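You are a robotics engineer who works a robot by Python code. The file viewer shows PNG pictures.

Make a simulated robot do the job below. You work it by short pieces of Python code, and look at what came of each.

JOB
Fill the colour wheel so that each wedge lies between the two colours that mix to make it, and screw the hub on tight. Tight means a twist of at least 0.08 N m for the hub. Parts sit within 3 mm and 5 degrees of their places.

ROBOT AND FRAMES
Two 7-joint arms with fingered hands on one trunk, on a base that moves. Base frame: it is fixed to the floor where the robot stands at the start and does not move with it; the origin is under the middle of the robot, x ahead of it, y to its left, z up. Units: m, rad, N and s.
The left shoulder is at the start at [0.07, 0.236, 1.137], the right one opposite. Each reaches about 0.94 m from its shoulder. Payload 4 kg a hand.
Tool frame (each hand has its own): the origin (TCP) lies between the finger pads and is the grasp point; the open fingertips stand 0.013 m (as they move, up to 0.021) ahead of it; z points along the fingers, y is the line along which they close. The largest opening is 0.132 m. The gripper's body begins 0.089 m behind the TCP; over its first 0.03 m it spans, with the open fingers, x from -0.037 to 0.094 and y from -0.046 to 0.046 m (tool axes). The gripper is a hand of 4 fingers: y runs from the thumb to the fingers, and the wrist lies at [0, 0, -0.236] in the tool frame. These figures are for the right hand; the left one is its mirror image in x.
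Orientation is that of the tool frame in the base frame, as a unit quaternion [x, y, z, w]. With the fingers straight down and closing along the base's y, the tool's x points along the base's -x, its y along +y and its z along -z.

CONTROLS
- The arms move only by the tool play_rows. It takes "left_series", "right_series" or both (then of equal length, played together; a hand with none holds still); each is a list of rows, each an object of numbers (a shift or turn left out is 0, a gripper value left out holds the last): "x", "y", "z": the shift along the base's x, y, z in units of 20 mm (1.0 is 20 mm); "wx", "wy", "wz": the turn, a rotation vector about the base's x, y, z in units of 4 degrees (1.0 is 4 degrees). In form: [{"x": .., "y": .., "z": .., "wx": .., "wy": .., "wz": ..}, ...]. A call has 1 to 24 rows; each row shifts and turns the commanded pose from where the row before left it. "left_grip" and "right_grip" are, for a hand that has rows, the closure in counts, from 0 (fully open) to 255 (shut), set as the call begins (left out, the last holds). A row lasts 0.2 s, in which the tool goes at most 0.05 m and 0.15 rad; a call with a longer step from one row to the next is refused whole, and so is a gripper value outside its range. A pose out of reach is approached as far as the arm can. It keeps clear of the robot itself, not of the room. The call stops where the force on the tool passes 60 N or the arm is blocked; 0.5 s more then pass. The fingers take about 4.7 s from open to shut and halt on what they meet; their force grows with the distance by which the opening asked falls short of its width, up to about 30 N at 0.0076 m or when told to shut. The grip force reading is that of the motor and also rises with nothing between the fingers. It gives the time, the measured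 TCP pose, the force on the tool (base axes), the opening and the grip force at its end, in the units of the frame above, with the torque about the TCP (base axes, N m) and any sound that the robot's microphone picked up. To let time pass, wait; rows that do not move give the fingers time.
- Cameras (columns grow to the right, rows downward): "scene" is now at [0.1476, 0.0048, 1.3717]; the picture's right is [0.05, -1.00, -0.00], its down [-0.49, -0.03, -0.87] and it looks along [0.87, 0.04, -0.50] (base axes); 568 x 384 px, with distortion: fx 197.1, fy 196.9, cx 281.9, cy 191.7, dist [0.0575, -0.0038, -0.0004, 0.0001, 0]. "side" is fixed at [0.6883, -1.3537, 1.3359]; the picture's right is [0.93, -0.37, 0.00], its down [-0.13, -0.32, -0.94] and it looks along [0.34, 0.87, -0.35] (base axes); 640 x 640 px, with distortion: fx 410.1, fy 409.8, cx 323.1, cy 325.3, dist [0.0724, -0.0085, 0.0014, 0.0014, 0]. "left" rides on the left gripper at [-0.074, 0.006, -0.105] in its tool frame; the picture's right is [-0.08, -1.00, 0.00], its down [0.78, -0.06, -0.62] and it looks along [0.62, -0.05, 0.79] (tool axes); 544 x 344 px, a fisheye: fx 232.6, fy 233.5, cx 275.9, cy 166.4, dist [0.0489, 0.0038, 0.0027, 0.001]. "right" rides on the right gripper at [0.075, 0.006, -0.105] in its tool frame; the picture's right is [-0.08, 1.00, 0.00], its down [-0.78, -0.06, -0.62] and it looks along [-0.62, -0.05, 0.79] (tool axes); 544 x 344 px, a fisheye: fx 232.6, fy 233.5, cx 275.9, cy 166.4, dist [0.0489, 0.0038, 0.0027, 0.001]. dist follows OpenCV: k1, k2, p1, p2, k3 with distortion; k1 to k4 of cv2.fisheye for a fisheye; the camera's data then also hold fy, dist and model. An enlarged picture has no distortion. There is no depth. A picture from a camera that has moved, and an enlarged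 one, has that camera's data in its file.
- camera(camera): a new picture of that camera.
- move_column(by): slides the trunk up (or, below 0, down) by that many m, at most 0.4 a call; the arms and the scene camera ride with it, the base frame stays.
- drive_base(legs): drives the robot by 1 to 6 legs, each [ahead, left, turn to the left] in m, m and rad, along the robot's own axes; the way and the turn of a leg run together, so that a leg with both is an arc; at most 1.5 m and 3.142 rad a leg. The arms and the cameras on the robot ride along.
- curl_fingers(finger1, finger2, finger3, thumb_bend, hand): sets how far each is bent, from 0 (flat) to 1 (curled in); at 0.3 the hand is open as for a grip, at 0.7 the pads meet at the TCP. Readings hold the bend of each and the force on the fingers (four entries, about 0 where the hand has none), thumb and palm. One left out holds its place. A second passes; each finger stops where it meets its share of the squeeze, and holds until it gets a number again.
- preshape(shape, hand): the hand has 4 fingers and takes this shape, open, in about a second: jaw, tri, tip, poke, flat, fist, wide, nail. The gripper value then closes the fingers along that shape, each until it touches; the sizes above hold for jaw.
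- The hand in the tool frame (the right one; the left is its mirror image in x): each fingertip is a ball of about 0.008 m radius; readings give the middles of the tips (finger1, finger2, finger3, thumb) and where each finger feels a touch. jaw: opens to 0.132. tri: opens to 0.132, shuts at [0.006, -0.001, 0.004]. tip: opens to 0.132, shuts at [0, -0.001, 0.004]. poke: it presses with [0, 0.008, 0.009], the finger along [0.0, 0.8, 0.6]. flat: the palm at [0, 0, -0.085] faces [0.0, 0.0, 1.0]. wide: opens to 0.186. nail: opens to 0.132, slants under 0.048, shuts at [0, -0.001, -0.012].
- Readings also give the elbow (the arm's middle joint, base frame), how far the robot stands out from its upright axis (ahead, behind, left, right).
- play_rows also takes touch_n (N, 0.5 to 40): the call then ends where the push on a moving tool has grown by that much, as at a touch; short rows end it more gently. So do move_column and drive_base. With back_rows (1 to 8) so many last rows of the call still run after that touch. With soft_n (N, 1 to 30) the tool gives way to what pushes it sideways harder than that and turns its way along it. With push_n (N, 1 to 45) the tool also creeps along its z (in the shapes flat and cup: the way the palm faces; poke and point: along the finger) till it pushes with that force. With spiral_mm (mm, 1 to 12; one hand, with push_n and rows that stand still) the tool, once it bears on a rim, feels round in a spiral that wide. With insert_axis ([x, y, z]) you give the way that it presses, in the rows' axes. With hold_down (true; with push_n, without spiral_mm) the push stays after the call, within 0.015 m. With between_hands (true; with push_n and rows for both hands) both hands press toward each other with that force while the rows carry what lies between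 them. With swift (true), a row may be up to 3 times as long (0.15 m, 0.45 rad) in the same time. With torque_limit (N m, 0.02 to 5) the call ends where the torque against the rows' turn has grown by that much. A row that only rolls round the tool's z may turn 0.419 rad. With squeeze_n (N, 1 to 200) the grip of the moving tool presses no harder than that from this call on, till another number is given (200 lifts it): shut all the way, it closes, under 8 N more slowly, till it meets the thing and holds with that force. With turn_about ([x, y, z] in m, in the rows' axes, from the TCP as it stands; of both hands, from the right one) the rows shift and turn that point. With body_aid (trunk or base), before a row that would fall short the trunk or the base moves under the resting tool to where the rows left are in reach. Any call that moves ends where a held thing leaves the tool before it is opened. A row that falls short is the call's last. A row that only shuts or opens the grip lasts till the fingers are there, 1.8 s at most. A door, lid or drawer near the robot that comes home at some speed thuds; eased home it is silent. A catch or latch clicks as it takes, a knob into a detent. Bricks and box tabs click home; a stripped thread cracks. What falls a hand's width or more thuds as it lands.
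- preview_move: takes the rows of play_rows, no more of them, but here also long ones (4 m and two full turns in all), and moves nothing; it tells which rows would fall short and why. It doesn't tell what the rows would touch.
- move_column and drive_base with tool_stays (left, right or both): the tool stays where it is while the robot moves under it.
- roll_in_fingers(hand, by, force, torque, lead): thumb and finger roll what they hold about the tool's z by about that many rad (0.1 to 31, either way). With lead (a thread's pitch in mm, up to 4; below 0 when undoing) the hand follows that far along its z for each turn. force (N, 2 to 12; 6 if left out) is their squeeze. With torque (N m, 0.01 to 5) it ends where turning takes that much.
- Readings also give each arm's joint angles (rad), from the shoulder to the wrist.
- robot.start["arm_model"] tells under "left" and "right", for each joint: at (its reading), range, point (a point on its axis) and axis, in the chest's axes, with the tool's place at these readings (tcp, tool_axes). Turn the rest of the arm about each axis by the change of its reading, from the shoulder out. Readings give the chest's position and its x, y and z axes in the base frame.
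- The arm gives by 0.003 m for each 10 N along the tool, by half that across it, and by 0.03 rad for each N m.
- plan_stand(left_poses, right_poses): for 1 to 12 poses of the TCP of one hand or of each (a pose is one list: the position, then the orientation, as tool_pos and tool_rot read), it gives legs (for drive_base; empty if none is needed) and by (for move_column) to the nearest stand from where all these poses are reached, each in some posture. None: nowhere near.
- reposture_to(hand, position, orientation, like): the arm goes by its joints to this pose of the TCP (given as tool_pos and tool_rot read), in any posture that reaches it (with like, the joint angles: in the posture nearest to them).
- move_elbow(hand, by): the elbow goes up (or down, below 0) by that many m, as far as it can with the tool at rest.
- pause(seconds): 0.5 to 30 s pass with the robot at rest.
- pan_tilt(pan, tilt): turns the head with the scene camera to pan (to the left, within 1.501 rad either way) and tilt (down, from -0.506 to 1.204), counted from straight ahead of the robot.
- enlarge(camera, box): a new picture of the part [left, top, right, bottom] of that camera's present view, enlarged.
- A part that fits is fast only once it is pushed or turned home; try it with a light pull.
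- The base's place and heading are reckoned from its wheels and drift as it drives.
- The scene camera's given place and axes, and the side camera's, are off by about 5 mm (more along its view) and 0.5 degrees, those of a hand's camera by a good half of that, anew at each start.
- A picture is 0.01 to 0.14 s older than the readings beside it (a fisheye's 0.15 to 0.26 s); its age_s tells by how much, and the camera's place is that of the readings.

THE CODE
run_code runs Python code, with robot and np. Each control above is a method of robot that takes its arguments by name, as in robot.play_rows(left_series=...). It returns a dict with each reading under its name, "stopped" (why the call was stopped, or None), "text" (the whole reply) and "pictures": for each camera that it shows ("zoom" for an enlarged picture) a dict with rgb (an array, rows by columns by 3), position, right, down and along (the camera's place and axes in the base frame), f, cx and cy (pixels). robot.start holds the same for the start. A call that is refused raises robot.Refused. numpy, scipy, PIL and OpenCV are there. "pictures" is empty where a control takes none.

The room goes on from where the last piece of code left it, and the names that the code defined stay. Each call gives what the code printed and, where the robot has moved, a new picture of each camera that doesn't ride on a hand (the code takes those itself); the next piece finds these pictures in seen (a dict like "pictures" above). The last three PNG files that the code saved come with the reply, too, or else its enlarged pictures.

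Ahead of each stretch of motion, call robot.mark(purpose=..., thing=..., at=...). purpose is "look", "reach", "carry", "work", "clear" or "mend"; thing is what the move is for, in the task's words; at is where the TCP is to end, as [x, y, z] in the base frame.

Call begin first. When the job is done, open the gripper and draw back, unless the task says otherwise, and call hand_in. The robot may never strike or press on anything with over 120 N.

Request:
begin()

```text
The code runs in /workdir/runs/start0.
clock: 0.0
left_tool_pos: [0.4299, 0.2235, 1.0733]
left_tool_rot: [0.0, 1.0, 0.0, -0.001]
left_wrist_force: [-0.4, -0.2, -0.4]
left_ft_torque: [0.05, -0.03, -0.03]
left_grip_width: 0.1319
left_finger_force: 0.1
left_shape: jaw
left_bend: [0.3, 0.3, 0.3, 0.3]
left_finger forces: [0.0, 0.0, 0.1, 0.0, 0.0, 0.0]
left_fingertips: [[-0.0228, 0.0751, 0.0052], [-0.0004, 0.074, 0.0048], [0.0229, 0.0741, 0.0051], [-0.0001, -0.0761, 0.0041]]
left_joint angles: [-0.316, 2.557, 0.737, 2.073, -1.141, 0.852, -1.902]
left_elbow: [0.1859, 0.4112, 1.4165]
right_tool_pos: [0.5003, -0.2483, 1.0831]
right_tool_rot: [0.0, 1.0, 0.001, 0.0]
right_wrist_force: [0.2, -1.3, -0.3]
right_ft_torque: [-0.01, -0.01, 0.02]
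right_grip_width: 0.1318
right_finger_force: 0.0
right_shape: jaw
right_bend: [0.3, 0.3, 0.3, 0.3]
right_finger forces: [0.0, 0.1, 0.0, 0.0, 0.0, 0.0]
right_fingertips: [[0.0234, 0.0737, 0.0058], [-0.0006, 0.074, 0.0051], [-0.0231, 0.0739, 0.0044], [-0.0001, -0.0751, 0.0038]]
right_joint angles: [-0.553, 2.555, 0.878, 1.751, -1.428, 0.777, 0.925]
right_elbow: [0.2461, -0.4076, 1.3841]
trunk travel left (down, up): [-0.616, 0.324]
robot x, y, heading: [0.0047, -0.0011, -0.001]
stands out: [0.555, 0.288, 0.491, 0.491]
chest position: [0.0037, 0.0003, 1.136]
chest axes: [[1.0, 0.0, -0.0029], [0.0, 1.0, 0.0], [0.0029, 0.0, 1.0]]
head pan, tilt: [0.052, 0.515]
at 0 s; pictures: scene, side
```

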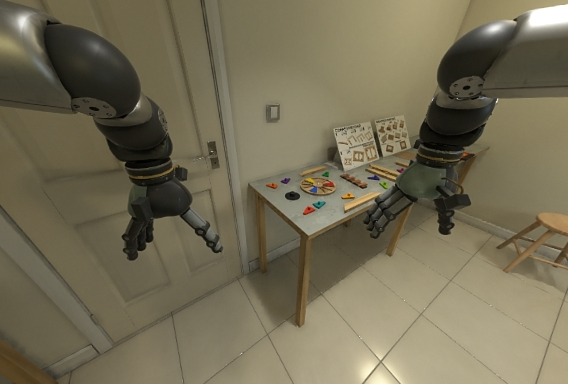

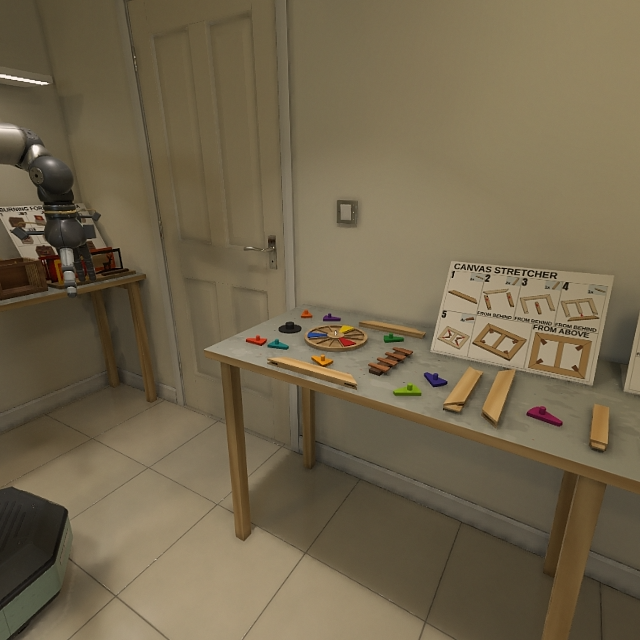

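```python
from PIL import Image
import json
print(robot.start.keys())
for k,v in robot.start['pictures'].items():
    print(k,{a:b for a,b in v.items() if a!='rgb'})
r=robot.enlarge(camera='side',box=[230,280,440,420]); z1=r['pictures']['zoom']; print({a:b for a,b in z1.items() if a!='rgb'}, z1['rgb'].shape)
r=robot.enlarge(camera='side',box=[380,240,640,460]); z2=r['pictures']['zoom']
r=robot.enlarge(camera='scene',box=[250,140,400,240]); z3=r['pictures']['zoom']
print(robot.start['arm_model'])
```

```text
dict_keys(['stopped', 'text', 'clock', 'left_tool_pos', 'left_tool_rot', 'left_wrist_force', 'left_ft_torque', 'left_grip_width', 'left_finger_force', 'left_shape', 'left_bend', 'left_finger forces', 'left_fingertips', 'left_joint angles', 'left_elbow', 'right_tool_pos', 'right_tool_rot', 'right_wrist_force', 'right_ft_torque', 'right_grip_width', 'right_finger_force', 'right_shape', 'right_bend', 'right_finger forces', 'right_fingertips', 'right_joint angles', 'right_elbow', 'trunk travel left (down, up)', 'robot x, y, heading', 'stands out', 'chest position', 'chest axes', 'head pan, tilt', 'pictures', 'arm_model'])
scene {'position': array([0.1476, 0.0048, 1.3717]), 'right': array([ 5.160e-02, -9.987e-01, -2.000e-04]), 'down': array([-0.4944, -0.0254, -0.8689]), 'along': array([ 0.8677,  0.0449, -0.4951]), 'f': 197.1, 'cx': 281.9, 'cy': 191.7, 'fy': 196.9, 'dist': array([ 0.0575, -0.0038, -0.0004,  0.0001,  0.    ]), 'model': 'radial', 'age_s': 0.028}
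right {'position': array([ 0.4266, -0.2432,  1.1887]), 'right': array([0.0785, 0.9969, 0.    ]), 'down': array([ 0.7848, -0.0618,  0.6166]), 'along': array([ 0.6147, -0.0484, -0.7873]), 'f': 232.6, 'cx': 275.9, 'cy': 166.4, 'fy': 233.5, 'dist': array([0.0489, 0.0038, 0.0027, 0.001 ]), 'model': 'fisheye', 'age_s': 0.207}
left {'position': array([0.5036, 0.2307, 1.1796]), 'right': array([ 8.000e-02, -9.968e-01, -4.000e-04]), 'down': array([-0.7848, -0.0632,  0.6165]), 'along': array([-0.6145, -0.0489, -0.7874]), 'f': 232.6, 'cx': 275.9, 'cy': 166.4, 'fy': 233.5, 'dist': array([0.0489, 0.0038, 0.0027, 0.001 ]), 'model': 'fisheye', 'age_s': 0.244}
side {'position': array([ 0.6883, -1.3537,  1.3359]), 'right': array([ 0.9299, -0.3678,  0.    ]), 'down': array([-0.1281, -0.3238, -0.9374]), 'along': array([ 0.3448,  0.8717, -0.3482]), 'f': 410.1, 'cx': 323.1, 'cy': 325.3, 'fy': 409.8, 'dist': array([ 0.0724, -0.0085,  0.0014,  0.0014,  0.    ]), 'model': 'radial', 'age_s': 0.11}
{'position': array([ 0.6883, -1.3537,  1.3359]), 'right': array([ 0.9299, -0.3678,  0.    ]), 'down': array([-0.1281, -0.3238, -0.9374]), 'along': array([ 0.3448,  0.8717, -0.3482]), 'f': 1256.6, 'cx': 284.4, 'cy': 244.8, 'age_s': 0.11} (640, 640, 3)
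{'left': {'at': [-0.31521, 2.55621, 0.7374, 2.07328, -1.14092, 0.85207, -1.90171], 'range': [[-1.15192, 2.96706], [-0.40143, 2.56563], [-2.56563, 2.56563], [0.03491, 2.51327], [-1.46608, 1.46608], [-2.00713, 2.00713], [-3.00197, 3.00197]], 'point': [[0.0667, 0.1623, 0.0005], [0.0667, 0.2355, 0.0005], [0.0934, 0.2931, 0.0831], [0.1814, 0.4098, 0.2799], [0.3672, 0.2044, 0.2276], [0.4233, 0.2237, 0.1762], [0.4236, 0.2237, 0.1212]], 'axis': [[0.0, -1.0, 0.0], [0.9516, 0.0, -0.3073], [-0.2561, -0.5525, -0.7932], [0.5141, 0.617, -0.5958], [-0.6187, -0.2143, -0.7558], [-0.3257, 0.9455, -0.0015], [-0.005, -0.0001, 1.0]], 'slides': [False, False, False, False, False, False, False], 'tcp': [0.4245, 0.2237, -0.0601], 'tool_axes': [[-1.0, -0.0008, -0.005], [-0.0008, 1.0, 0.0001], [0.005, 0.0001, -1.0]]}, 'right': {'at': [-0.55275, 2.55569, 0.8786, 1.75091, -1.42768, 0.77737, 0.92468], 'range': [[-1.15192, 2.96706], [-0.40143, 2.56563], [-2.56563, 2.56563], [0.03491, 2.51327], [-1.46608, 1.46608], [-2.00713, 2.00713], [-3.00197, 3.00197]], 'point': [[0.0667, -0.1622, 0.0005], [0.0667, -0.2355, 0.0005], [0.1121, -0.2931, 0.0745], [0.242, -0.4075, 0.2482], [0.4492, -0.2164, 0.2427], [0.4935, -0.2495, 0.187], [0.4937, -0.2495, 0.132]], 'axis': [[0.0, -1.0, 0.0], [-0.8526, 0.0, 0.5226], [0.4354, -0.553, 0.7104], [-0.4719, 0.5318, 0.7032], [0.5656, -0.4292, 0.7042], [0.6021, 0.7984, 0.003], [0.0049, 0.0001, -1.0]], 'slides': [False, False, False, False, False, False, False], 'tcp': [0.4946, -0.2495, -0.0493], 'tool_axes': [[-1.0, 0.0, -0.0049], [0.0, 1.0, 0.0001], [0.0049, 0.0001, -1.0]]}}
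at 0 s; pictures: 002_zoom.png, 003_zoom.png, 004_zoom.png
```

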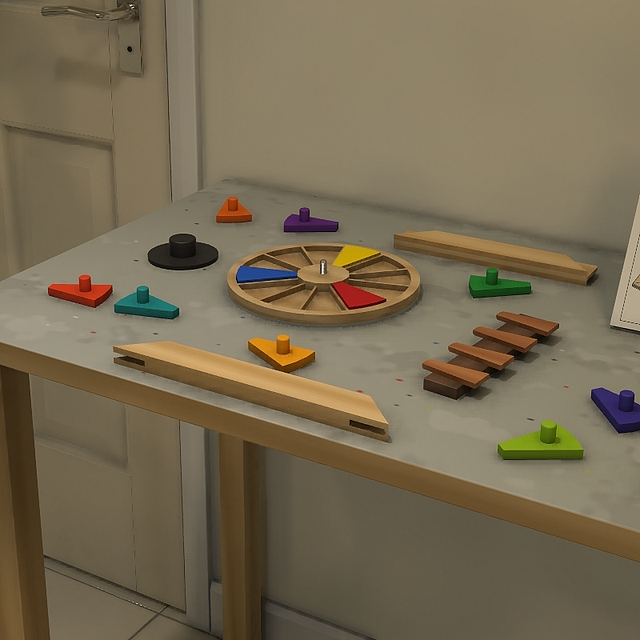

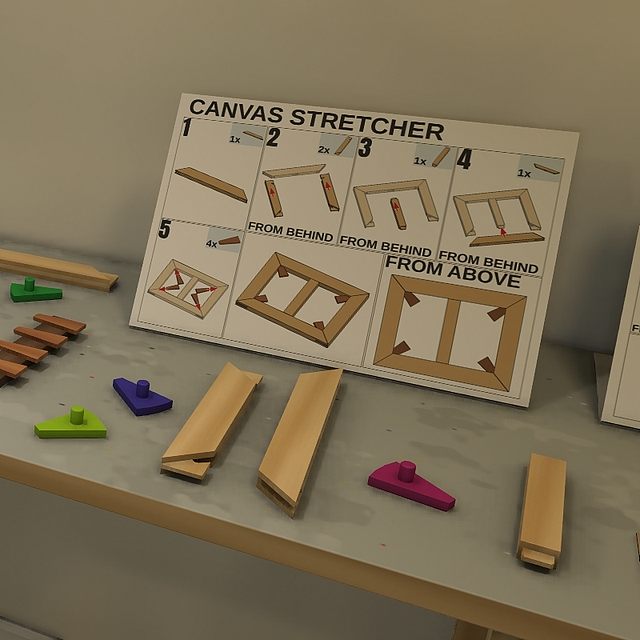

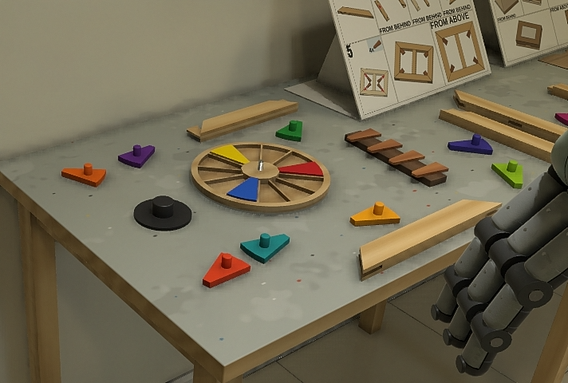

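```python
import cv2
from scipy.spatial.transform import Rotation as R
from scipy.optimize import least_squares
def ray(p,u,v):
    if 'dist' in p and p.get('model')=='fisheye':
        K=np.array([[p['f'],0,p['cx']],[0,p['fy'],p['cy']],[0,0,1.]])
        x,y=cv2.fisheye.undistortPoints(np.array([[[u,v]]],float),K,np.array(p['dist'],float)).ravel()
    elif 'dist' in p:
        K=np.array([[p['f'],0,p['cx']],[0,p['fy'],p['cy']],[0,0,1.]])
        x,y=cv2.undistortPoints(np.array([[[u,v]]],float),K,np.array(p['dist'],float)).ravel()
    else:
        x,y=(u-p['cx'])/p['f'],(v-p['cy'])/p.get('fy',p['f'])
    d=x*np.array(p['right'])+y*np.array(p['down'])+np.array(p['along'])
    return np.array(p['position'],float),d/np.linalg.norm(d)
def proj(p,P):
    P=np.atleast_2d(P)-p['position']
    C=np.stack([P@p['right'],P@p['down'],P@p['along']],1)
    K=np.array([[p['f'],0,p['cx']],[0,p.get('fy',p['f']),p['cy']],[0,0,1.]])
    if p.get('model')=='fisheye':
        return cv2.fisheye.projectPoints(C[None],np.zeros(3),np.zeros(3),K,np.array(p['dist'],float))[0].reshape(-1,2)
    return cv2.projectPoints(C,np.zeros(3),np.zeros(3),K,np.array(p.get('dist',np.zeros(5)),float))[0].reshape(-1,2)
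def onz(p,u,v,z):
    o,d=ray(p,u,v); return o+d*(z-o[2])/d[2]
def tri(*obs):
    A=np.zeros((3,3));b=np.zeros(3)
    rs=[ray(*o) for o in obs]
    for o,d in rs:
        M=np.eye(3)-np.outer(d,d);A+=M;b+=M@o
    X=np.linalg.solve(A,b)
    return X,[np.linalg.norm(np.cross(X-o,d)) for o,d in rs]
np.set_printoptions(precision=4,suppress=True,linewidth=160)
pts={'post':((323,261),(261,161)),'hub':((182,238),(162,201)),'orange':((233,199),(87,164)),'violet':((304,209),(137,146)),'redor':((85,277),(226,256)),'teal':((142,288),(265,236)),'yelor':((283,337),(380,204)),'green':((492,270),(294,122)),'yelgr':((548,424),(513,163)),'bluevi':((626,392),(477,136))}
for k,(a,b) in pts.items(): print(k,tri((z1,*a),(z3,*b)))
S=robot.start['pictures']
print(tri((S['side'],204,350),(S['scene'],308,236)))
print(tri((S['side'],304,305),(S['scene'],248,183)))
r=robot.enlarge(camera='side',box=[295,300,380,370]); z4=r['pictures']['zoom']
r=robot.enlarge(camera='scene',box=[370,110,500,210]); z5=r['pictures']['zoom']
r=robot.enlarge(camera='scene',box=[295,168,343,202]); z6=r['pictures']['zoom']
```

```text
post (array([ 1.2091, -0.1566,  0.8349]), [np.float64(0.0028457693008845848), np.float64(0.0028457693008846676)])
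hub (array([ 1.0926, -0.0036,  0.8256]), [np.float64(0.0027199538609342356), np.float64(0.002719953860934431)])
orange (array([1.1986, 0.1143, 0.8266]), [np.float64(0.003990665219510701), np.float64(0.003990665219510775)])
violet (array([1.2668, 0.0385, 0.8276]), [np.float64(0.0032760180494607744), np.float64(0.003276018049460787)])
redor (array([ 0.9562, -0.0862,  0.826 ]), [np.float64(0.0022048424816670876), np.float64(0.0022048424816669215)])
teal (array([ 1.0053, -0.141 ,  0.8266]), [np.float64(0.0022834191652867154), np.float64(0.0022834191652868385)])
yelor (array([ 1.0989, -0.3143,  0.8269]), [np.float64(0.0020899643520752424), np.float64(0.0020899643520753473)])
green (array([ 1.38  , -0.2329,  0.8271]), [np.float64(0.0026119834181586926), np.float64(0.0026119834181588123)])
yelgr (array([ 1.2445, -0.5569,  0.8247]), [np.float64(0.002018791576378404), np.float64(0.0020187915763782544)])
bluevi (array([ 1.34  , -0.5338,  0.8264]), [np.float64(0.002246431188494447), np.float64(0.0022464311884942342)])
(array([ 0.781 , -0.0726,  0.7971]), [np.float64(0.001834248607687405), np.float64(0.0018342486076873016)])
(array([1.2444, 0.2754, 0.7973]), [np.float64(0.004977845028475021), np.float64(0.004977845028475395)])
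at 0 s; pictures: 005_zoom.png, 006_zoom.png, 007_zoom.png
```

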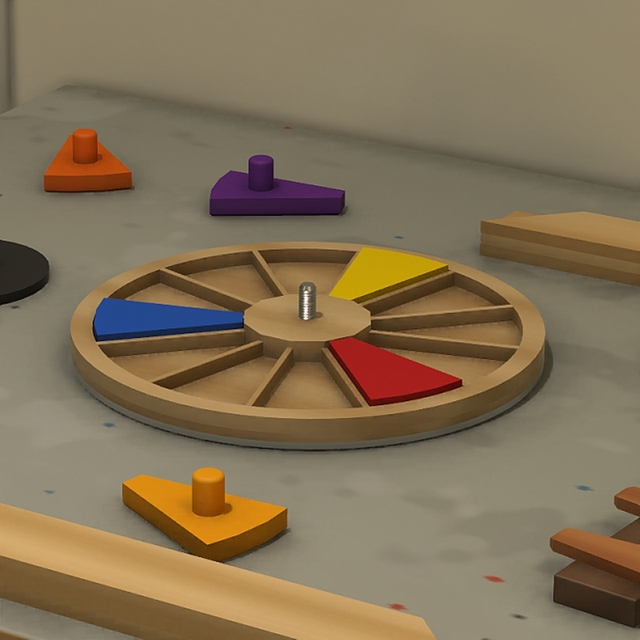

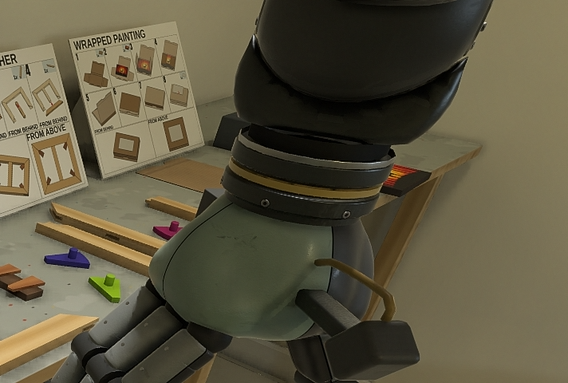

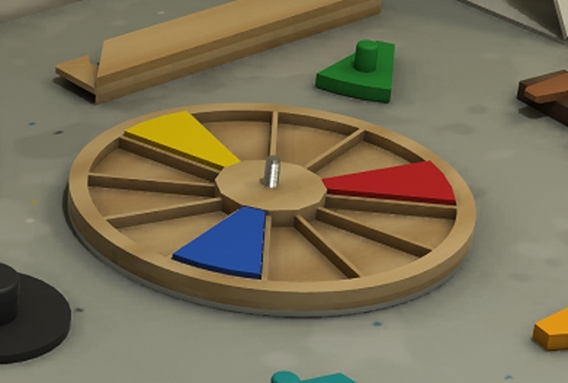

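```python
sd=S['side']; sc=S['scene']
c0=onz(sd,204,350,0.797); c1=onz(sd,639,481,0.797); c2=onz(sd,304,305,0.797)
print(c0,c1,c2)
e=(c1-c0); e/=np.linalg.norm(e); print(np.degrees(np.arctan2(e[1],e[0])))
head=np.arctan2(e[1],e[0])+np.pi/2
A=np.array([np.cos(head),np.sin(head),0]); Lf=np.array([-np.sin(head),np.cos(head),0])
P0={k:tri((z1,*a),(z3,*b))[0] for k,(a,b) in pts.items()}
P0['redvi']=tri((z2,407,464),(z5,174,223))[0]
print(tri((z2,407,464),(z5,174,223)))
for k,v in P0.items(): print(k,v,((v-c0)@A).round(3),((v-c0)@Lf).round(3))
for n,(u,v) in dict(leg1=(243,538),leg2=(308,467),leg3=(550,574)).items():
    p=onz(sd,u,v,0); print(n,p,(p-c0)@A,(p-c0)@Lf)
r=robot.enlarge(camera='side',box=[0,440,200,640]); 
r=robot.enlarge(camera='side',box=[0,100,200,310]);
Image.fromarray(S['right']['rgb']).save('r.png')
```

```text
[ 0.7796 -0.0759  0.797 ] [ 1.4577 -0.9738  0.797 ] [1.238  0.2623 0.797 ]
-52.93818684996585
(array([ 1.4694, -0.7563,  0.8237]), [np.float64(0.002446815320028452), np.float64(0.0024468153200279817)])
post [ 1.2091 -0.1566  0.8349] 0.294 -0.323
hub [ 1.0926 -0.0036  0.8256] 0.293 -0.131
orange [1.1986 0.1143 0.8266] 0.449 -0.101
violet [1.2668 0.0385 0.8276] 0.458 -0.202
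redor [ 0.9562 -0.0862  0.826 ] 0.135 -0.115
teal [ 1.0053 -0.141   0.8266] 0.141 -0.188
yelor [ 1.0989 -0.3143  0.8269] 0.111 -0.383
green [ 1.38   -0.2329  0.8271] 0.385 -0.487
yelgr [ 1.2445 -0.5569  0.8247] 0.081 -0.664
bluevi [ 1.34   -0.5338  0.8264] 0.171 -0.703
redvi [ 1.4694 -0.7563  0.8237] 0.14 -0.959
leg1 [ 0.853  -0.0929  0.    ] 0.04826936467419093 -0.05784867865798019
leg2 [1.221 0.192 0.   ] 0.5137554619804641 -0.052259883754761774
leg3 [ 1.8298 -0.621   0.    ] 0.5095875370637932 -1.0679289115572783
at 0 s; pictures: r.png
```

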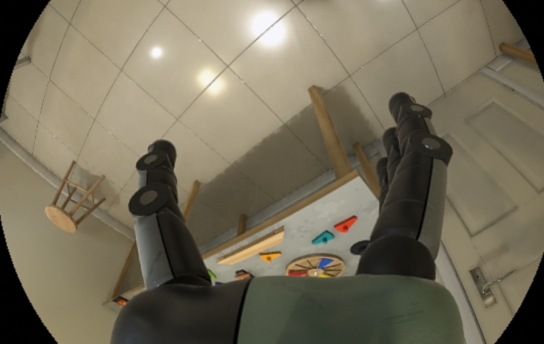

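```python
def T(p): return np.array([(p-c0)@A,(p-c0)@Lf])
def W(a,l,z): 
    p=c0+a*A+l*Lf; p=p.copy(); p[2]=z; return p
print(tri((z4,308,284),(z6,273,157)), tri((z4,308,318),(z6,272,185)))
for n,a,b in [('y1',(361,249),(124,130)),('y2',(448,266),(190,112)),('r1',(462,381),(431,161)),('r2',(369,402),(455,199)),('b1',(104,298),(173,256)),('b2',(95,334),(262,274))]:
    X,err=tri((z4,*a),(z6,*b)); d=T(X)-T(P0['post']); print(n,X,err[0],np.linalg.norm(d),np.degrees(np.arctan2(d[1],d[0])))
def quat_down(yaw): return (R.from_euler('z',yaw)*R.from_quat([0,1,0,0])).as_quat()
lp=[list(P0[k]-[0,0,0.005])+list(quat_down(head)) for k in ['orange','violet','redor','teal','hub','post']]
rp=[list(P0[k]-[0,0,0.005])+list(quat_down(head)) for k in ['yelor','green','yelgr','bluevi','redvi','post']]
r=robot.plan_stand(left_poses=lp,right_poses=rp); print(r)
```

```text
(array([ 1.2099, -0.1562,  0.8359]), [np.float64(0.0028364324514219344), np.float64(0.0028364324514216295)]) (array([ 1.2096, -0.1571,  0.8195]), [np.float64(0.002623365566571634), np.float64(0.002623365566571887)])
y1 [ 1.2704 -0.0812  0.8194] 0.0036793538104781726 0.09716320715351418 13.846883886845935
y2 [ 1.2978 -0.1199  0.8195] 0.0026861988366289878 0.0959616343043307 -14.575844807783946
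r1 [ 1.2434 -0.2472  0.8188] 0.002861317629672264 0.09686835295731074 -106.30902769958635
r2 [ 1.1974 -0.2522  0.819 ] 0.0035995016529393894 0.09631797891438075 -134.01151643824215
b1 [ 1.1319 -0.0991  0.8187] 0.0019623871447895895 0.0962819808351799 106.26064036965693
b2 [ 1.1125 -0.1419  0.8201] 0.0023577189436024353 0.09772233763773373 134.26196477561405
{'stopped': None, 'text': 'legs: [[0.825, -0.45, 0.0], [0.0, 0.0, 0.524]]\nby: 0.1', 'legs': [[0.825, -0.45, 0.0], [0.0, 0.0, 0.524]], 'by': 0.1, 'pictures': {}}
at 0 s; pictures: scene, side
```

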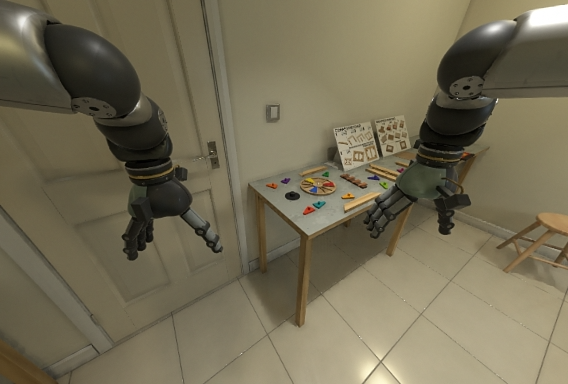

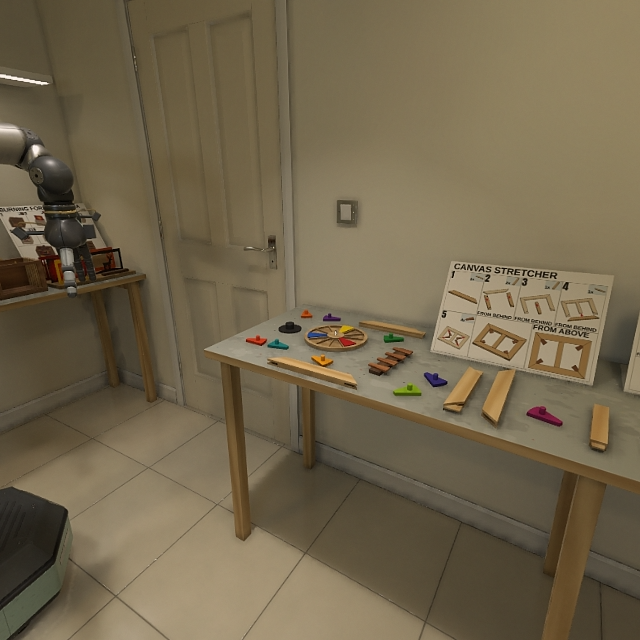

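View /workdir/runs/start0

```text
9.2M	/workdir/runs/start0
4.0K	/workdir/runs/start0/now.json
6.0M	/workdir/runs/start0/pics
4.0K	/workdir/runs/start0/pics/000_left.json
236K	/workdir/runs/start0/pics/000_left.png
4.0K	/workdir/runs/start0/pics/000_right.json
228K	/workdir/runs/start0/pics/000_right.png
4.0K	/workdir/runs/start0/pics/000_scene.json
272K	/workdir/runs/start0/pics/000_scene.png
4.0K	/workdir/runs/start0/pics/000_side.json
488K	/workdir/runs/start0/pics/000_side.png
4.0K	/workdir/runs/start0/pics/001_scene.json
272K	/workdir/runs/start0/pics/001_scene.png
4.0K	/workdir/runs/start0/pics/001_side.json
488K	/workdir/runs/start0/pics/001_side.png
4.0K	/workdir/runs/start0/pics/002_zoom.json
476K	/workdir/runs/start0/pics/002_zoom.png
4.0K	/workdir/runs/start0/pics/003_zoom.json
520K	/workdir/runs/start0/pics/003_zoom.png
4.0K	/workdir/runs/start0/pics/004_zoom.json
300K	/workdir/runs/start0/pics/004_zoom.png
4.0K	/workdir/runs/start0/pics/005_zoom.json
464K	/workdir/runs/start0/pics/005_zoom.png
4.0K	/workdir/runs/start0/pics/006_zoom.json
296K	/workdir/runs/start0/pics/006_zoom.png
4.0K	/workdir/runs/start0/pics/007_zoom.json
264K	/workdir/runs/start0/pics/007_zoom.png
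4.0K	/workdir/runs/start0/pics/008_zoom.json
440K	/workdir/runs/start0/pics/008_zoom.png
4.0K	/workdir/runs/start0/pics/009_zoom.json
488K	/workdir/runs/start0/pics/009_zoom.png
4.0K	/workdir/runs/start0/pics/011_scene.json
272K	/workdir/runs/start0/pics/011_scene.png
4.0K	/workdir/runs/start0/pics/011_side.json
488K	/workdir/runs/start0/pics/011_side.png
0	/workdir/runs/start0/printed.txt
216K	/workdir/runs/start0/r.png
```

View /workdir/runs/start0/pics/008_zoom.png

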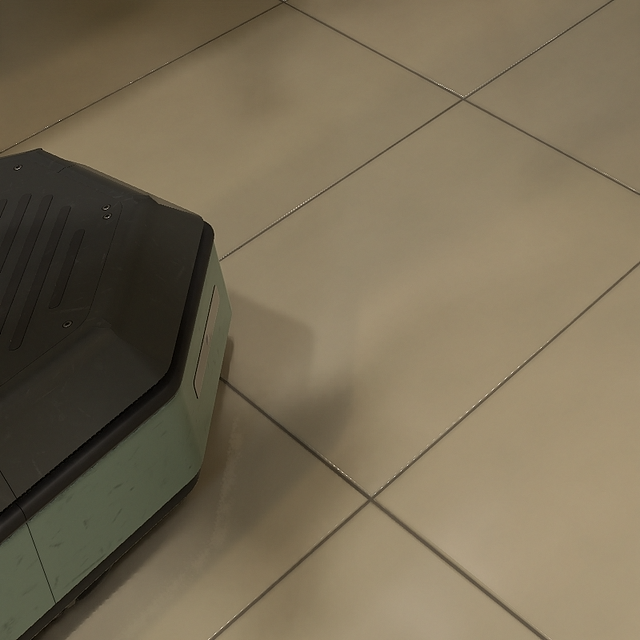

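View /workdir/runs/start0/pics/009_zoom.png

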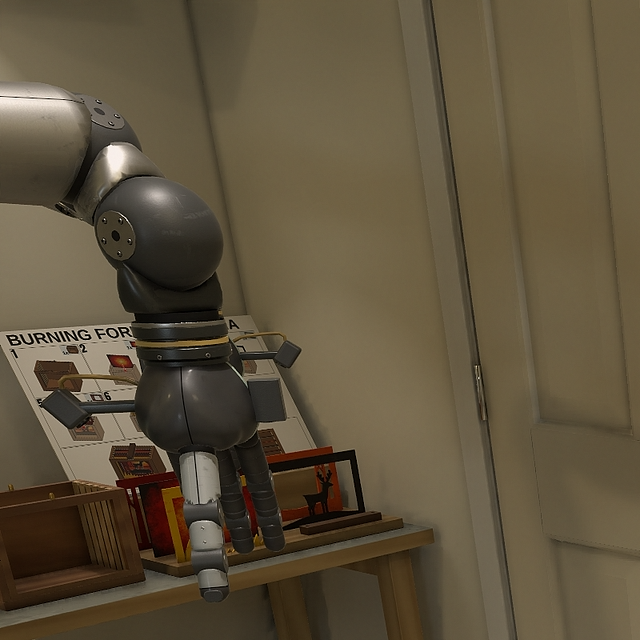

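```python
AM=robot.start['arm_model']
def rotm(a,t):
    K=np.array([[0,-a[2],a[1]],[a[2],0,-a[0]],[-a[1],a[0],0]]); return np.eye(3)+np.sin(t)*K+(1-np.cos(t))*K@K
AMn={h:dict(at=np.array(m['at']),pt=np.array(m['point']),ax=np.array(m['axis'])/np.linalg.norm(m['axis'],axis=1)[:,None],tcp=np.array(m['tcp']),R=R.from_matrix(np.array(m['tool_axes']).T).as_matrix(),rg=np.array(m['range'])) for h,m in AM.items()}
def fk(h,q,full=False):
    m=AMn[h]; Rm=np.eye(3); t=np.zeros(3); ps=[];axs=[]
    for i in range(7):
        ps.append(Rm@m['pt'][i]+t); axs.append(Rm@m['ax'][i])
        Ri=rotm(m['ax'][i],q[i]-m['at'][i]); t=t+Rm@(m['pt'][i]-Ri@m['pt'][i]); Rm=Rm@Ri
    p=Rm@m['tcp']+t
    if full: return p,Rm@m['R'],np.array(ps),np.array(axs)
    return p,Rm@m['R']
def ik(h,p,Rt,q0,marg=0.02,it=150):
    q=np.array(q0,float); rg=AMn[h]['rg']; lo=rg[:,0]+marg; hi=rg[:,1]-marg; q=np.clip(q,lo,hi)
    for _ in range(it):
        pp,RR,ps,axs=fk(h,q,True)
        e=np.r_[p-pp,0.3*R.from_matrix(Rt@RR.T).as_rotvec()]
        if np.linalg.norm(e)<1e-4: break
        J=np.vstack([np.cross(axs,pp-ps).T,0.3*axs.T]); act=np.ones(7)
        for k in range(4):
            Jm=J*act; dq=Jm.T@np.linalg.solve(Jm@Jm.T+1e-4*np.eye(6),e)
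            bad=((q<=lo+1e-9)&(dq<0))|((q>=hi-1e-9)&(dq>0))
            if not bad.any(): break
            act[bad]=0
        dq*=min(1,0.3/max(1e-9,np.abs(dq).max())); q=np.clip(q+dq,lo,hi)
    return q,np.linalg.norm(e)
def Rdown(yaw): return (R.from_euler('z',yaw)*R.from_quat([0,1,0,0])).as_matrix()
print(T(np.array([0.83,-0.451,0.797])), onz(sd,70,560,0.03),onz(sd,60,590,0.03))
TP={k:T(v) for k,v in P0.items()}
for sa,sl,dz in [(-0.25,-0.36,0),(-0.22,-0.36,0),(-0.2,-0.36,0),(-0.22,-0.36,0.1),(-0.2,-0.36,0.1),(-0.2,-0.36,0.18)]:
    print('stand',sa,sl,dz)
    for h in ['left','right']:
        out=[]
        for k,v in TP.items():
            p=np.array([v[0]-sa,v[1]-sl,0.825-1.136-dz])
            best=min((ik(h,p,Rdown(y),AMn[h]['at'])[1] for y in [0,1.5,-1.5]))
            out.append(f"{k}:{best*1000:.0f}")
        print('  ',h,' '.join(out))
```

```text
[-0.1858 -0.3297] [0.2698 0.0283 0.03  ] [ 0.2598 -0.0848  0.03  ]
stand -0.25 -0.36 0
   left post:109 hub:1 orange:78 violet:120 redor:0 teal:0 yelor:117 green:252 yelgr:342 bluevi:374 redvi:581
   right post:157 hub:297 orange:368 violet:303 redor:293 teal:234 yelor:85 green:94 yelgr:0 bluevi:0 redvi:0
stand -0.22 -0.36 0
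   left post:100 hub:0 orange:59 violet:103 redor:0 teal:0 yelor:117 green:243 yelgr:338 bluevi:369 redvi:579
   right post:149 hub:289 orange:357 violet:290 redor:291 teal:233 yelor:85 green:80 yelgr:19 bluevi:0 redvi:0
stand -0.2 -0.36 0
   left post:94 hub:0 orange:47 violet:92 redor:1 teal:0 yelor:118 green:236 yelgr:339 bluevi:367 redvi:580
   right post:144 hub:286 orange:350 violet:282 redor:289 teal:234 yelor:86 green:71 yelgr:34 bluevi:0 redvi:0
stand -0.22 -0.36 0.1
   left post:136 hub:29 orange:95 violet:138 redor:0 teal:27 yelor:154 green:277 yelgr:369 bluevi:402 redvi:610
   right post:184 hub:324 orange:391 violet:325 redor:324 teal:265 yelor:123 green:117 yelgr:0 bluevi:0 redvi:0
stand -0.2 -0.36 0.1
   left post:131 hub:22 orange:83 violet:128 redor:0 teal:27 yelor:155 green:270 yelgr:370 bluevi:401 redvi:609
   right post:179 hub:320 orange:384 violet:315 redor:324 teal:266 yelor:124 green:108 yelgr:0 bluevi:0 redvi:0
stand -0.2 -0.36 0.18
   left post:183 hub:73 orange:129 violet:172 redor:40 teal:76 yelor:200 green:308 yelgr:404 bluevi:431 redvi:637
   right post:227 hub:357 orange:417 violet:348 redor:356 teal:302 yelor:166 green:152 yelgr:18 bluevi:5 redvi:0
at 0 s; pictures: none, as the robot has not moved
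```

```python
rng=np.random.default_rng(0)
def sols(h,p,Rt,n=40,marg=0.03):
    out=[]
    rg=AMn[h]['rg']
    for i in range(n):
        q,e=ik(h,p,Rt,rng.uniform(rg[:,0],rg[:,1]),marg,it=60)
        if e<1e-3: out.append((np.minimum(q-rg[:,0],rg[:,1]-q)[:6].min(),q))
    return sorted(out,key=lambda x:-x[0])
for h in ['left','right']:
  for dz in [0,0.1,0.2]:
    sa,sl=-0.22,-0.35
    v=TP['post']; p=np.array([v[0]-sa,v[1]-sl,0.83-1.136-dz])
    s=sols(h,p,Rdown(0))
    print(h,dz,len(s))
    for m,q in s[:8]: print('   ',round(m,2),q.round(2),fk(h,q,True)[2][3].round(2))
```

```text
left 0 3
    0.04 [ 1.71  0.24 -1.74  1.59 -1.43  0.13 -1.79] [0.41 0.29 0.04]
    0.03 [ 1.7   0.24 -1.73  1.59 -1.44  0.13 -1.79] [0.41 0.29 0.04]
    0.03 [ 1.7   0.24 -1.73  1.59 -1.44  0.13 -1.79] [0.41 0.29 0.04]
left 0.1 8
    0.42 [ 1.73  0.14 -2.12  1.56 -1.04  0.17 -1.72] [0.41 0.26 0.04]
    0.39 [ 1.77  0.12 -2.18  1.57 -0.99  0.2  -1.69] [0.41 0.25 0.05]
    0.33 [ 1.81  0.09 -2.24  1.59 -0.92  0.23 -1.65] [0.41 0.24 0.06]
    0.23 [ 1.87  0.05 -2.33  1.6  -0.82  0.28 -1.59] [0.41 0.23 0.08]
    0.22 [ 1.59  0.2  -1.9   1.52 -1.24  0.04 -1.82] [ 0.41  0.27 -0.  ]
    0.09 [ 1.95 -0.04 -2.48  1.63 -0.64  0.34 -1.49] [0.4  0.2  0.11]
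    0.09 [ 1.95 -0.04 -2.48  1.63 -0.64  0.34 -1.49] [0.4  0.2  0.11]
    0.08 [ 1.96 -0.05 -2.49  1.63 -0.62  0.34 -1.49] [0.4  0.2  0.11]
left 0.2 14
    0.35 [ 1.41  0.14 -1.99  1.34 -1.11 -0.05 -1.92] [ 0.41  0.26 -0.07]
    0.21 [ 0.28 -0.14 -0.38  1.48 -0.11 -1.8   2.08] [ 0.19  0.17 -0.32]
    0.21 [ 0.3  -0.11 -0.49  1.48  0.23 -1.8   1.85] [ 0.2   0.18 -0.32]
    0.2 [ 0.31 -0.1  -0.51  1.48  0.28 -1.8   1.81] [ 0.2   0.18 -0.32]
    0.2 [ 0.31 -0.1  -0.52  1.47  0.31 -1.8   1.79] [ 0.2   0.19 -0.32]
    0.2 [ 0.33 -0.09 -0.57  1.46  0.48 -1.81  1.68] [ 0.2   0.19 -0.32]
    0.16 [ 1.65 -0.02 -2.41  1.42 -0.74  0.19 -1.66] [0.41 0.21 0.  ]
    0.14 [ 1.65 -0.02 -2.42  1.42 -0.73  0.19 -1.65] [0.41 0.21 0.01]
right 0 7
    0.37 [ 2.03 -0.02 -2.2   1.58 -0.93  0.45  1.6 ] [ 0.39 -0.2   0.14]
    0.31 [ 2.07 -0.05 -2.26  1.59 -0.85  0.49  1.65] [ 0.38 -0.19  0.15]
    0.24 [ 1.85  0.06 -1.94  1.52 -1.23  0.3   1.46] [ 0.4  -0.23  0.09]
    0.22 [ 1.83  0.06 -1.92  1.51 -1.25  0.28  1.45] [ 0.41 -0.23  0.08]
    0.22 [ 1.83  0.06 -1.92  1.51 -1.25  0.28  1.45] [ 0.41 -0.23  0.08]
    0.11 [ 1.76  0.08 -1.82  1.49 -1.35  0.21  1.41] [ 0.41 -0.23  0.06]
    0.03 [ 2.24 -0.21 -2.54  1.64 -0.42  0.59  1.87] [ 0.35 -0.15  0.19]
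right 0.1 7
    0.26 [ 1.61  0.04 -1.94  1.41 -1.21  0.1   1.38] [ 0.42 -0.22  0.  ]
    0.26 [ 1.85 -0.09 -2.31  1.49 -0.82  0.33  1.6 ] [ 0.4  -0.18  0.07]
    0.13 [ 1.51  0.07 -1.8   1.37 -1.33 -0.01  1.31] [ 0.41 -0.23 -0.03]
    0.12 [ 1.5   0.07 -1.78  1.37 -1.35 -0.02  1.3 ] [ 0.41 -0.23 -0.03]
    0.05 [ 1.44  0.08 -1.69  1.35 -1.42 -0.09  1.27] [ 0.41 -0.23 -0.05]
    0.03 [ 1.43  0.08 -1.67  1.34 -1.43 -0.11  1.26] [ 0.41 -0.23 -0.05]
    0.03 [ 1.43  0.08 -1.67  1.34 -1.43 -0.11  1.26] [ 0.41 -0.23 -0.05]
right 0.2 9
    0.35 [ 1.48 -0.05 -2.14  1.24 -1.01  0.09  1.34] [ 0.41 -0.19 -0.05]
    0.31 [ 1.55 -0.09 -2.26  1.27 -0.9   0.17  1.43] [ 0.41 -0.18 -0.03]
    0.27 [ 1.34  0.01 -1.88  1.18 -1.2  -0.09  1.19] [ 0.4  -0.21 -0.09]
    0.24 [ 1.58 -0.11 -2.32  1.29 -0.84  0.21  1.47] [ 0.41 -0.17 -0.02]
    0.23 [ 0.37 -0.17 -0.63  1.35  0.47 -1.77 -1.38] [ 0.22 -0.16 -0.31]
    0.21 [ 0.34 -0.19 -0.5   1.38 -0.   -1.77 -1.04] [ 0.21 -0.15 -0.31]
    0.16 [ 1.24  0.03 -1.7   1.14 -1.31 -0.24  1.1 ] [ 0.4  -0.22 -0.12]
    0.09 [ 1.17  0.04 -1.57  1.11 -1.38 -0.35  1.04] [ 0.39 -0.22 -0.13]
at 0 s; pictures: none, as the robot has not moved
```

```python
def zoom(cam,P,half,base=None):
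    b=base if base is not None else robot.camera(camera=cam)['pictures'][cam]
    u,v=proj(b,P)[0]; H,Wd=b['rgb'].shape[:2]; hh=half*H/Wd
    u=np.clip(u,half,Wd-half); v=np.clip(v,hh,H-hh)
    return robot.enlarge(camera=cam,box=[int(round(u-half)),int(round(v-hh)),int(round(u+half)),int(round(v+hh))])['pictures']['zoom']
names=['orange','violet','redor','teal','yelor','green','yelgr','bluevi','redvi']
ZS={k:zoom('side',P0[k]-[0,0,0.015],40,sd) for k in names+['hub']}
ZC={k:zoom('scene',P0[k]-[0,0,0.015],24,sc) for k in names+['hub']}
print(ZS['hub']['f'],ZC['hub']['f'])
def crop(p,P,w=200,h=130,s=1):
    u,v=proj(p,P)[0]; im=Image.fromarray(p['rgb']).crop((int(u-w),int(v-h),int(u-w)+2*w,int(v-h)+2*h))
    return im.resize((int(2*w*s),int(2*h*s)),Image.LANCZOS)
def sheet(ims,cols,fn):
    w,h=ims[0].size; rows=(len(ims)+cols-1)//cols; o=Image.new('RGB',(w*cols,h*rows))
    for i,m in enumerate(ims): o.paste(m,((i%cols)*w,(i//cols)*h))
    o.save(fn)
sheet([crop(ZS[k],P0[k]-[0,0,0.015],190,115) for k in ZS],3,'a.png')
sheet([crop(ZC[k],P0[k]-[0,0,0.015],130,90) for k in ZS],4,'b.png')
```

```text
3279.1 2284.9
at 0 s; pictures: a.png, b.png
```

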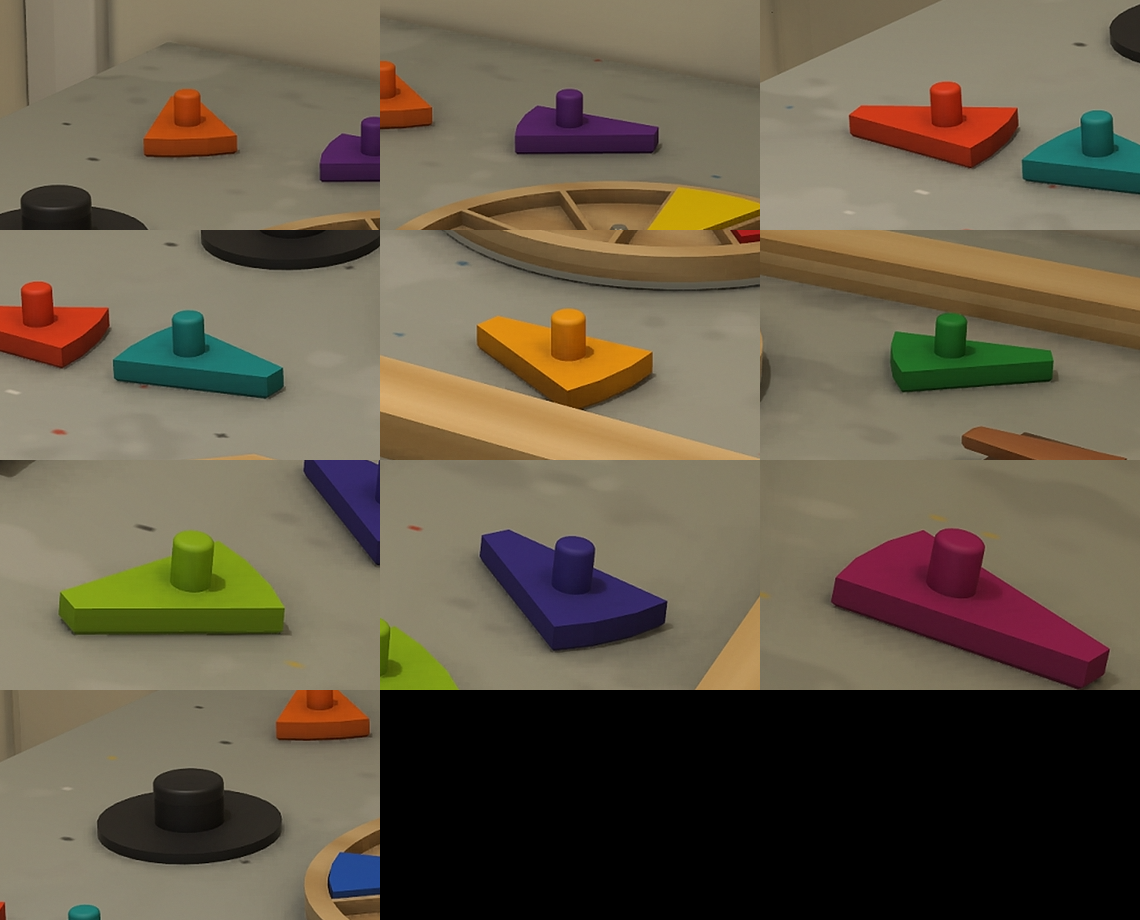

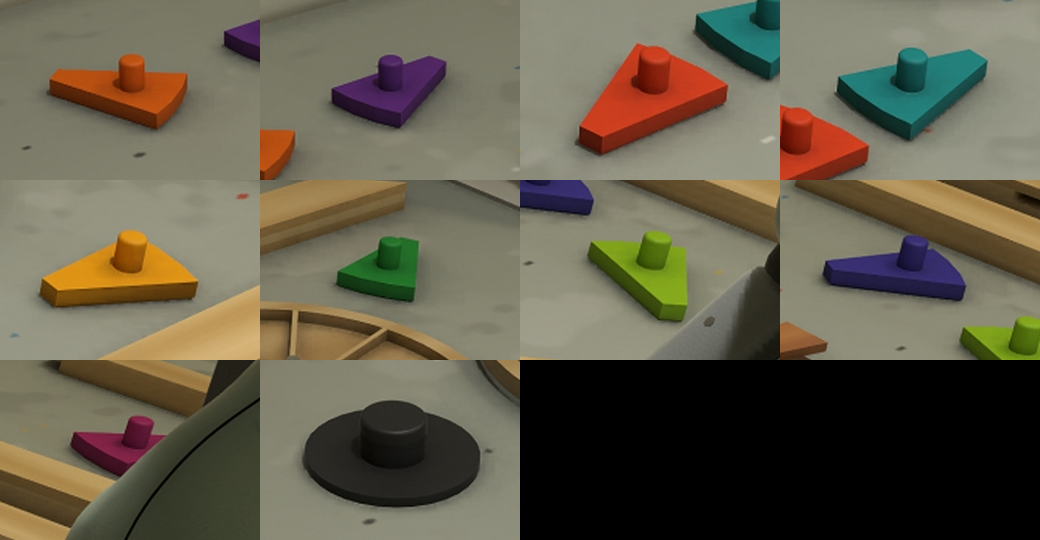

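```python
from scipy.spatial import ConvexHull
from scipy import ndimage as ni
def chroma(rgb):
    x=ni.gaussian_filter(rgb.astype(float),(0.7,0.7,0))+4; return x/x.sum(2,keepdims=True)
def segment(p,Pseed,thr=0.5,rad=None,exclude=None):
    c=chroma(p['rgb']); u,v=proj(p,Pseed)[0]; u=int(round(u));v=int(round(v))
    ref=np.median(c[v-2:v+3,u-2:u+3].reshape(-1,3),0); bg=np.array([0.355,0.345,0.30])
    d=np.linalg.norm(c-ref,axis=2)/np.linalg.norm(ref-bg)
    m=ni.binary_opening(d<thr,iterations=1); lab,n=ni.label(m); m=ni.binary_fill_holes(lab==lab[v,u])
    cs,_=cv2.findContours(cv2.resize(m.astype(np.uint8)*255,None,fx=4,fy=4,interpolation=cv2.INTER_LINEAR)//128,cv2.RETR_EXTERNAL,cv2.CHAIN_APPROX_NONE)
    ct=max(cs,key=len)[::6,0,:].astype(float); ct=(ct+0.5)/4-0.5
    return m,ct
SH=dict(rin=0.031,rout=0.097,g=0.0018,t=0.010,rk=0.072,kr=0.0065,kh=0.016)
def wedge_pts(s):
    a=np.radians(15); wi=s['rin']*np.tan(a)-s['g']/np.cos(a); ao=a-np.arcsin(s['g']/s['rout'])
    o=[[s['rin'],-wi]]+[[s['rout']*np.cos(t),s['rout']*np.sin(t)] for t in np.linspace(-ao,ao,7)]+[[s['rin'],wi]]
    o=np.array(o)-[s['rk'],0]
    body=np.vstack([np.c_[o,np.zeros(len(o))],np.c_[o,np.full(len(o),s['t'])]])
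    th=np.linspace(0,2*np.pi,24,endpoint=False); c=np.c_[np.cos(th),np.sin(th)]
    kn=np.vstack([np.c_[c*r_,np.full(24,z)] for r_,z in [(s['kr'],s['t']),(s['kr'],s['t']+s['kh']-0.002),(s['kr']-0.0006,s['t']+s['kh']-0.0006),(s['kr']-0.002,s['t']+s['kh'])]])
    return body,kn
def sdist(poly,pts):
    h=poly[ConvexHull(poly).vertices]; a=h; b=np.roll(h,-1,0); e=b-a
    d=pts[:,None,:]-a[None]; t=np.clip((d*e).sum(2)/(e*e).sum(1),0,1)
    dist=np.linalg.norm(d-t[...,None]*e,axis=2).min(1)
    inside=((e[None,:,0]*d[...,1]-e[None,:,1]*d[...,0])>=0).all(1)
    return np.where(inside,-dist,dist)
def wres(p,ct,pos,Rm,s,parts=None):
    parts=parts or wedge_pts(s)
    return np.min([sdist(proj(p,x@Rm.T+pos),ct) for x in parts],0)
Rz=lambda y: R.from_euler('z',y).as_matrix()
def fitw(p,ct,x0,zt,s,yaws=None):
    best=None; parts=wedge_pts(s)
    for y in (yaws if yaws is not None else np.arange(0,6.28,0.785)):
        r=least_squares(lambda x:wres(p,ct,np.r_[x[:2],zt],Rz(x[2]),s,parts),np.r_[x0[:2],y],loss='cauchy',f_scale=1.5,x_scale=[.001,.001,.02],max_nfev=40)
        if best is None or r.cost<best.cost: best=r
    return best.x,np.median(np.abs(best.fun))
obs=[]
for k in names:
    for Z in (ZS,ZC):
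        if k=='redvi' and Z is ZC: continue
        m,ct=segment(Z[k],P0[k]-[0,0,0.014]); x,e=fitw(Z[k],ct,P0[k],0.80,SH)
        obs.append((k,Z[k],ct,x)); print(k,x[:2],(np.degrees(x[2]-head)+180)%360-180,e)
keys=['rin','g','t','rk','kr','kh']
def allres(x):
    s=dict(SH); s.update(zip(keys,x[:6])); parts=wedge_pts(s)
    return np.concatenate([wres(p,ct[::2],np.r_[x[6+3*i:8+3*i],0.8],Rz(x[8+3*i]),s,parts) for i,(k,p,ct,_) in enumerate(obs)])
rr=least_squares(allres,np.r_[[SH[k] for k in keys],np.concatenate([o[3] for o in obs])],loss='cauchy',x_scale='jac',max_nfev=15)
print(dict(zip(keys,rr.x[:6].round(4))),np.median(np.abs(rr.fun)))
for i,o in enumerate(obs): print(o[0],rr.x[6+3*i:8+3*i],round((np.degrees(rr.x[8+3*i]-head)+180)%360-180,1))
```

```text
orange [1.1957 0.1113] -143.1178895792171 0.9920332383460647
orange [1.2084 0.1152] -141.91992959328797 1.0581787299050511
violet [1.2661 0.0362] 107.20044003498782 1.1016407818946885
violet [1.2794 0.0387] 109.29708819663836 1.018813022255168
redor [ 0.9538 -0.0862] -74.55924626288979 1.3497891890136322
redor [ 0.9621 -0.0861] -74.77896657161665 1.2913716814590517
teal [ 1.0053 -0.1418] 90.1189438149811 1.2020288395772816
teal [ 1.0153 -0.1425] 90.96681751551074 1.208938049207405
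yelor [ 1.0977 -0.3137] -102.28800076691346 1.4715957343190755
yelor [ 1.1076 -0.3141] -101.4255991035908 1.0789467520031777
green [ 1.3798 -0.2337] 116.96094696532731 1.2872148440193056
green [ 1.3938 -0.2333] 117.83032103740811 0.9259000403224674
yelgr [ 1.2413 -0.5594] -43.020408179882736 0.9075240284294176
yelgr [ 1.2524 -0.5602] -43.91788033571402 0.8950450298092597
bluevi [ 1.3391 -0.5352] -125.76001188791099 1.3025109045997267
bluevi [ 1.351  -0.5364] -125.5917421959291 1.152371933116782
redvi [ 1.4646 -0.7623] 64.91997817909908 0.9693067720937898
{'rin': np.float64(0.0302), 'g': np.float64(0.0024), 't': np.float64(0.009), 'rk': np.float64(0.0729), 'kr': np.float64(0.0063), 'kh': np.float64(0.0164)} 0.29980420107831407
orange [1.1958 0.1119] -142.8
orange [1.2086 0.1147] -142.8
violet [1.2657 0.0374] 107.4
violet [1.2797 0.0394] 108.0
redor [ 0.9542 -0.0865] -76.0
redor [ 0.963 -0.087] -75.7
teal [ 1.0046 -0.1407] 90.5
teal [ 1.0148 -0.142 ] 90.8
yelor [ 1.098  -0.3141] -102.4
yelor [ 1.1082 -0.3152] -102.1
green [ 1.3793 -0.2332] 117.2
green [ 1.394  -0.2332] 117.4
yelgr [ 1.2427 -0.5595] -43.5
yelgr [ 1.2541 -0.5607] -43.1
bluevi [ 1.3385 -0.5361] -126.2
bluevi [ 1.3512 -0.5376] -126.0
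redvi [ 1.4641 -0.761 ] 65.6
at 0 s; pictures: none, as the robot has not moved
```

```python
SH.update(zip(keys,rr.x[:6]))
SLOT=dict(yelgr=30,green=60,teal=90,bluevi=150,violet=180,redvi=210,redor=270,orange=300,yelor=330)
YAW0=dict(orange=-142.8,violet=107.7,redor=-75.9,teal=90.6,yelor=-102.3,green=117.3,yelgr=-43.3,bluevi=-126.1,redvi=65.6)
PLAN=dict(orange=('left',-53,30),violet=('left',18,90),redor=('left',14,0),teal=('left',0,0),yelor=('right',-12,60),green=('right',27,-30),yelgr=('right',47,120),bluevi=('right',144,60),redvi=('right',-24,120))
QF=dict(left=np.array([1.73,0.14,-2.12,1.56,-1.04,0.17,-1.72]),right=np.array([1.73,0.0,-2.12,1.45,-1.0,0.2,1.5]))
def bestmarg(h,p,yaw):
    q0=QF[h].copy(); q0[6]+=yaw*(1 if h=='left' else -1)
    for m in [0.4,0.3,0.2,0.1,0.03]:
        q,e=ik(h,p,Rdown(yaw),q0,m,it=40)
        if e<1e-3: return m,q
    return -e,q
for sa,sl,dz in [(-0.25,-0.33,0.05),(-0.25,-0.33,0.12),(-0.22,-0.33,0.05),(-0.22,-0.33,0.12),(-0.22,-0.30,0.12),(-0.22,-0.33,0.18),(-0.2,-0.33,0.12)]:
    out=[]
    for k,(h,y0,y1) in PLAN.items():
        v=TP[k]; m0,_=bestmarg(h,np.array([v[0]-sa,v[1]-sl,0.823-1.136-dz]),np.radians(y0))
        m0b,_=bestmarg(h,np.array([v[0]-sa,v[1]-sl,0.89-1.136-dz]),np.radians(y0))
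        a=np.radians(SLOT[k]); v=TP['post']+0.073*np.array([np.cos(a),np.sin(a)])
        m1,_=bestmarg(h,np.array([v[0]-sa,v[1]-sl,0.833-1.136-dz]),np.radians(y1))
        out.append(f"{k}:{m0:.2f},{m0b:.2f}/{m1:.2f}")
    print(sa,sl,dz,' '.join(out))
for n,a,b in [('card bl',(129,326),(362,119))]:
    X,e=tri((z2,*a),(z3,*b)); print(n,T(X),X[2],e)
X,e=tri((z2,579,132),(z5,51,43)); print('card tr',T(X),X[2],e)
X,e=tri((z2,183,94),(sc,333,127)); print('card tl',T(X),X[2],e)
```

```text
-0.25 -0.33 0.05 orange:-0.04,-0.04/0.20 violet:0.10,0.10/0.40 redor:0.20,0.10/0.20 teal:0.30,0.20/0.40 yelor:0.30,0.20/0.30 green:0.30,0.30/0.20 yelgr:0.10,0.03/0.20 bluevi:0.20,0.10/0.30 redvi:0.40,0.40/0.40
-0.25 -0.33 0.12 orange:-0.04,-0.04/0.20 violet:-0.00,0.10/0.40 redor:0.30,0.20/0.20 teal:0.40,0.30/0.40 yelor:0.40,0.30/0.40 green:0.40,0.30/0.20 yelgr:0.20,0.10/0.20 bluevi:0.30,0.20/0.30 redvi:0.30,0.40/0.40
-0.22 -0.33 0.05 orange:-0.02,-0.02/0.30 violet:0.30,0.20/0.40 redor:0.10,0.03/0.30 teal:0.20,0.10/0.40 yelor:0.20,0.10/0.40 green:0.30,0.30/0.20 yelgr:0.03,-0.02/0.30 bluevi:0.20,0.10/0.40 redvi:0.40,0.40/0.40
-0.22 -0.33 0.12 orange:-0.02,-0.02/0.20 violet:0.30,0.30/0.40 redor:0.20,0.10/0.30 teal:0.30,0.20/0.40 yelor:0.30,0.20/0.40 green:0.40,0.30/0.20 yelgr:0.10,0.03/0.20 bluevi:0.30,0.20/0.30 redvi:0.40,0.40/0.40
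-0.22 -0.3 0.12 orange:-0.01,-0.01/0.20 violet:0.30,0.30/0.40 redor:0.20,0.10/0.20 teal:0.30,0.20/0.40 yelor:0.30,0.20/0.40 green:0.40,0.30/0.30 yelgr:0.20,0.03/0.30 bluevi:0.30,0.20/0.40 redvi:0.40,0.40/0.40
-0.22 -0.33 0.18 orange:-0.03,-0.02/0.20 violet:0.20,0.30/0.40 redor:0.30,0.20/0.20 teal:0.40,0.30/0.40 yelor:0.40,0.30/0.40 green:0.40,0.40/0.20 yelgr:0.30,0.10/0.20 bluevi:0.40,0.30/0.30 redvi:0.40,0.40/0.40
-0.2 -0.33 0.12 orange:-0.02,-0.01/0.30 violet:0.30,0.30/0.40 redor:0.20,0.03/0.30 teal:0.20,0.10/0.40 yelor:0.30,0.20/0.40 green:0.40,0.30/0.20 yelgr:0.10,-0.01/0.30 bluevi:0.30,0.20/0.30 redvi:0.40,0.40/0.40
card bl [ 0.3537 -0.633 ] 0.8064609474472465 [np.float64(0.004076117322156559), np.float64(0.004076117322156525)]
card tr [ 0.5192 -1.051 ] 1.0678666002257668 [np.float64(0.002433304690552311), np.float64(0.0024333046905516804)]
card tl [ 0.5075 -0.6297] 1.0732653569063493 [np.float64(0.009274936302924084), np.float64(0.00927493630292377)]
at 0 s; pictures: none, as the robot has not moved
```

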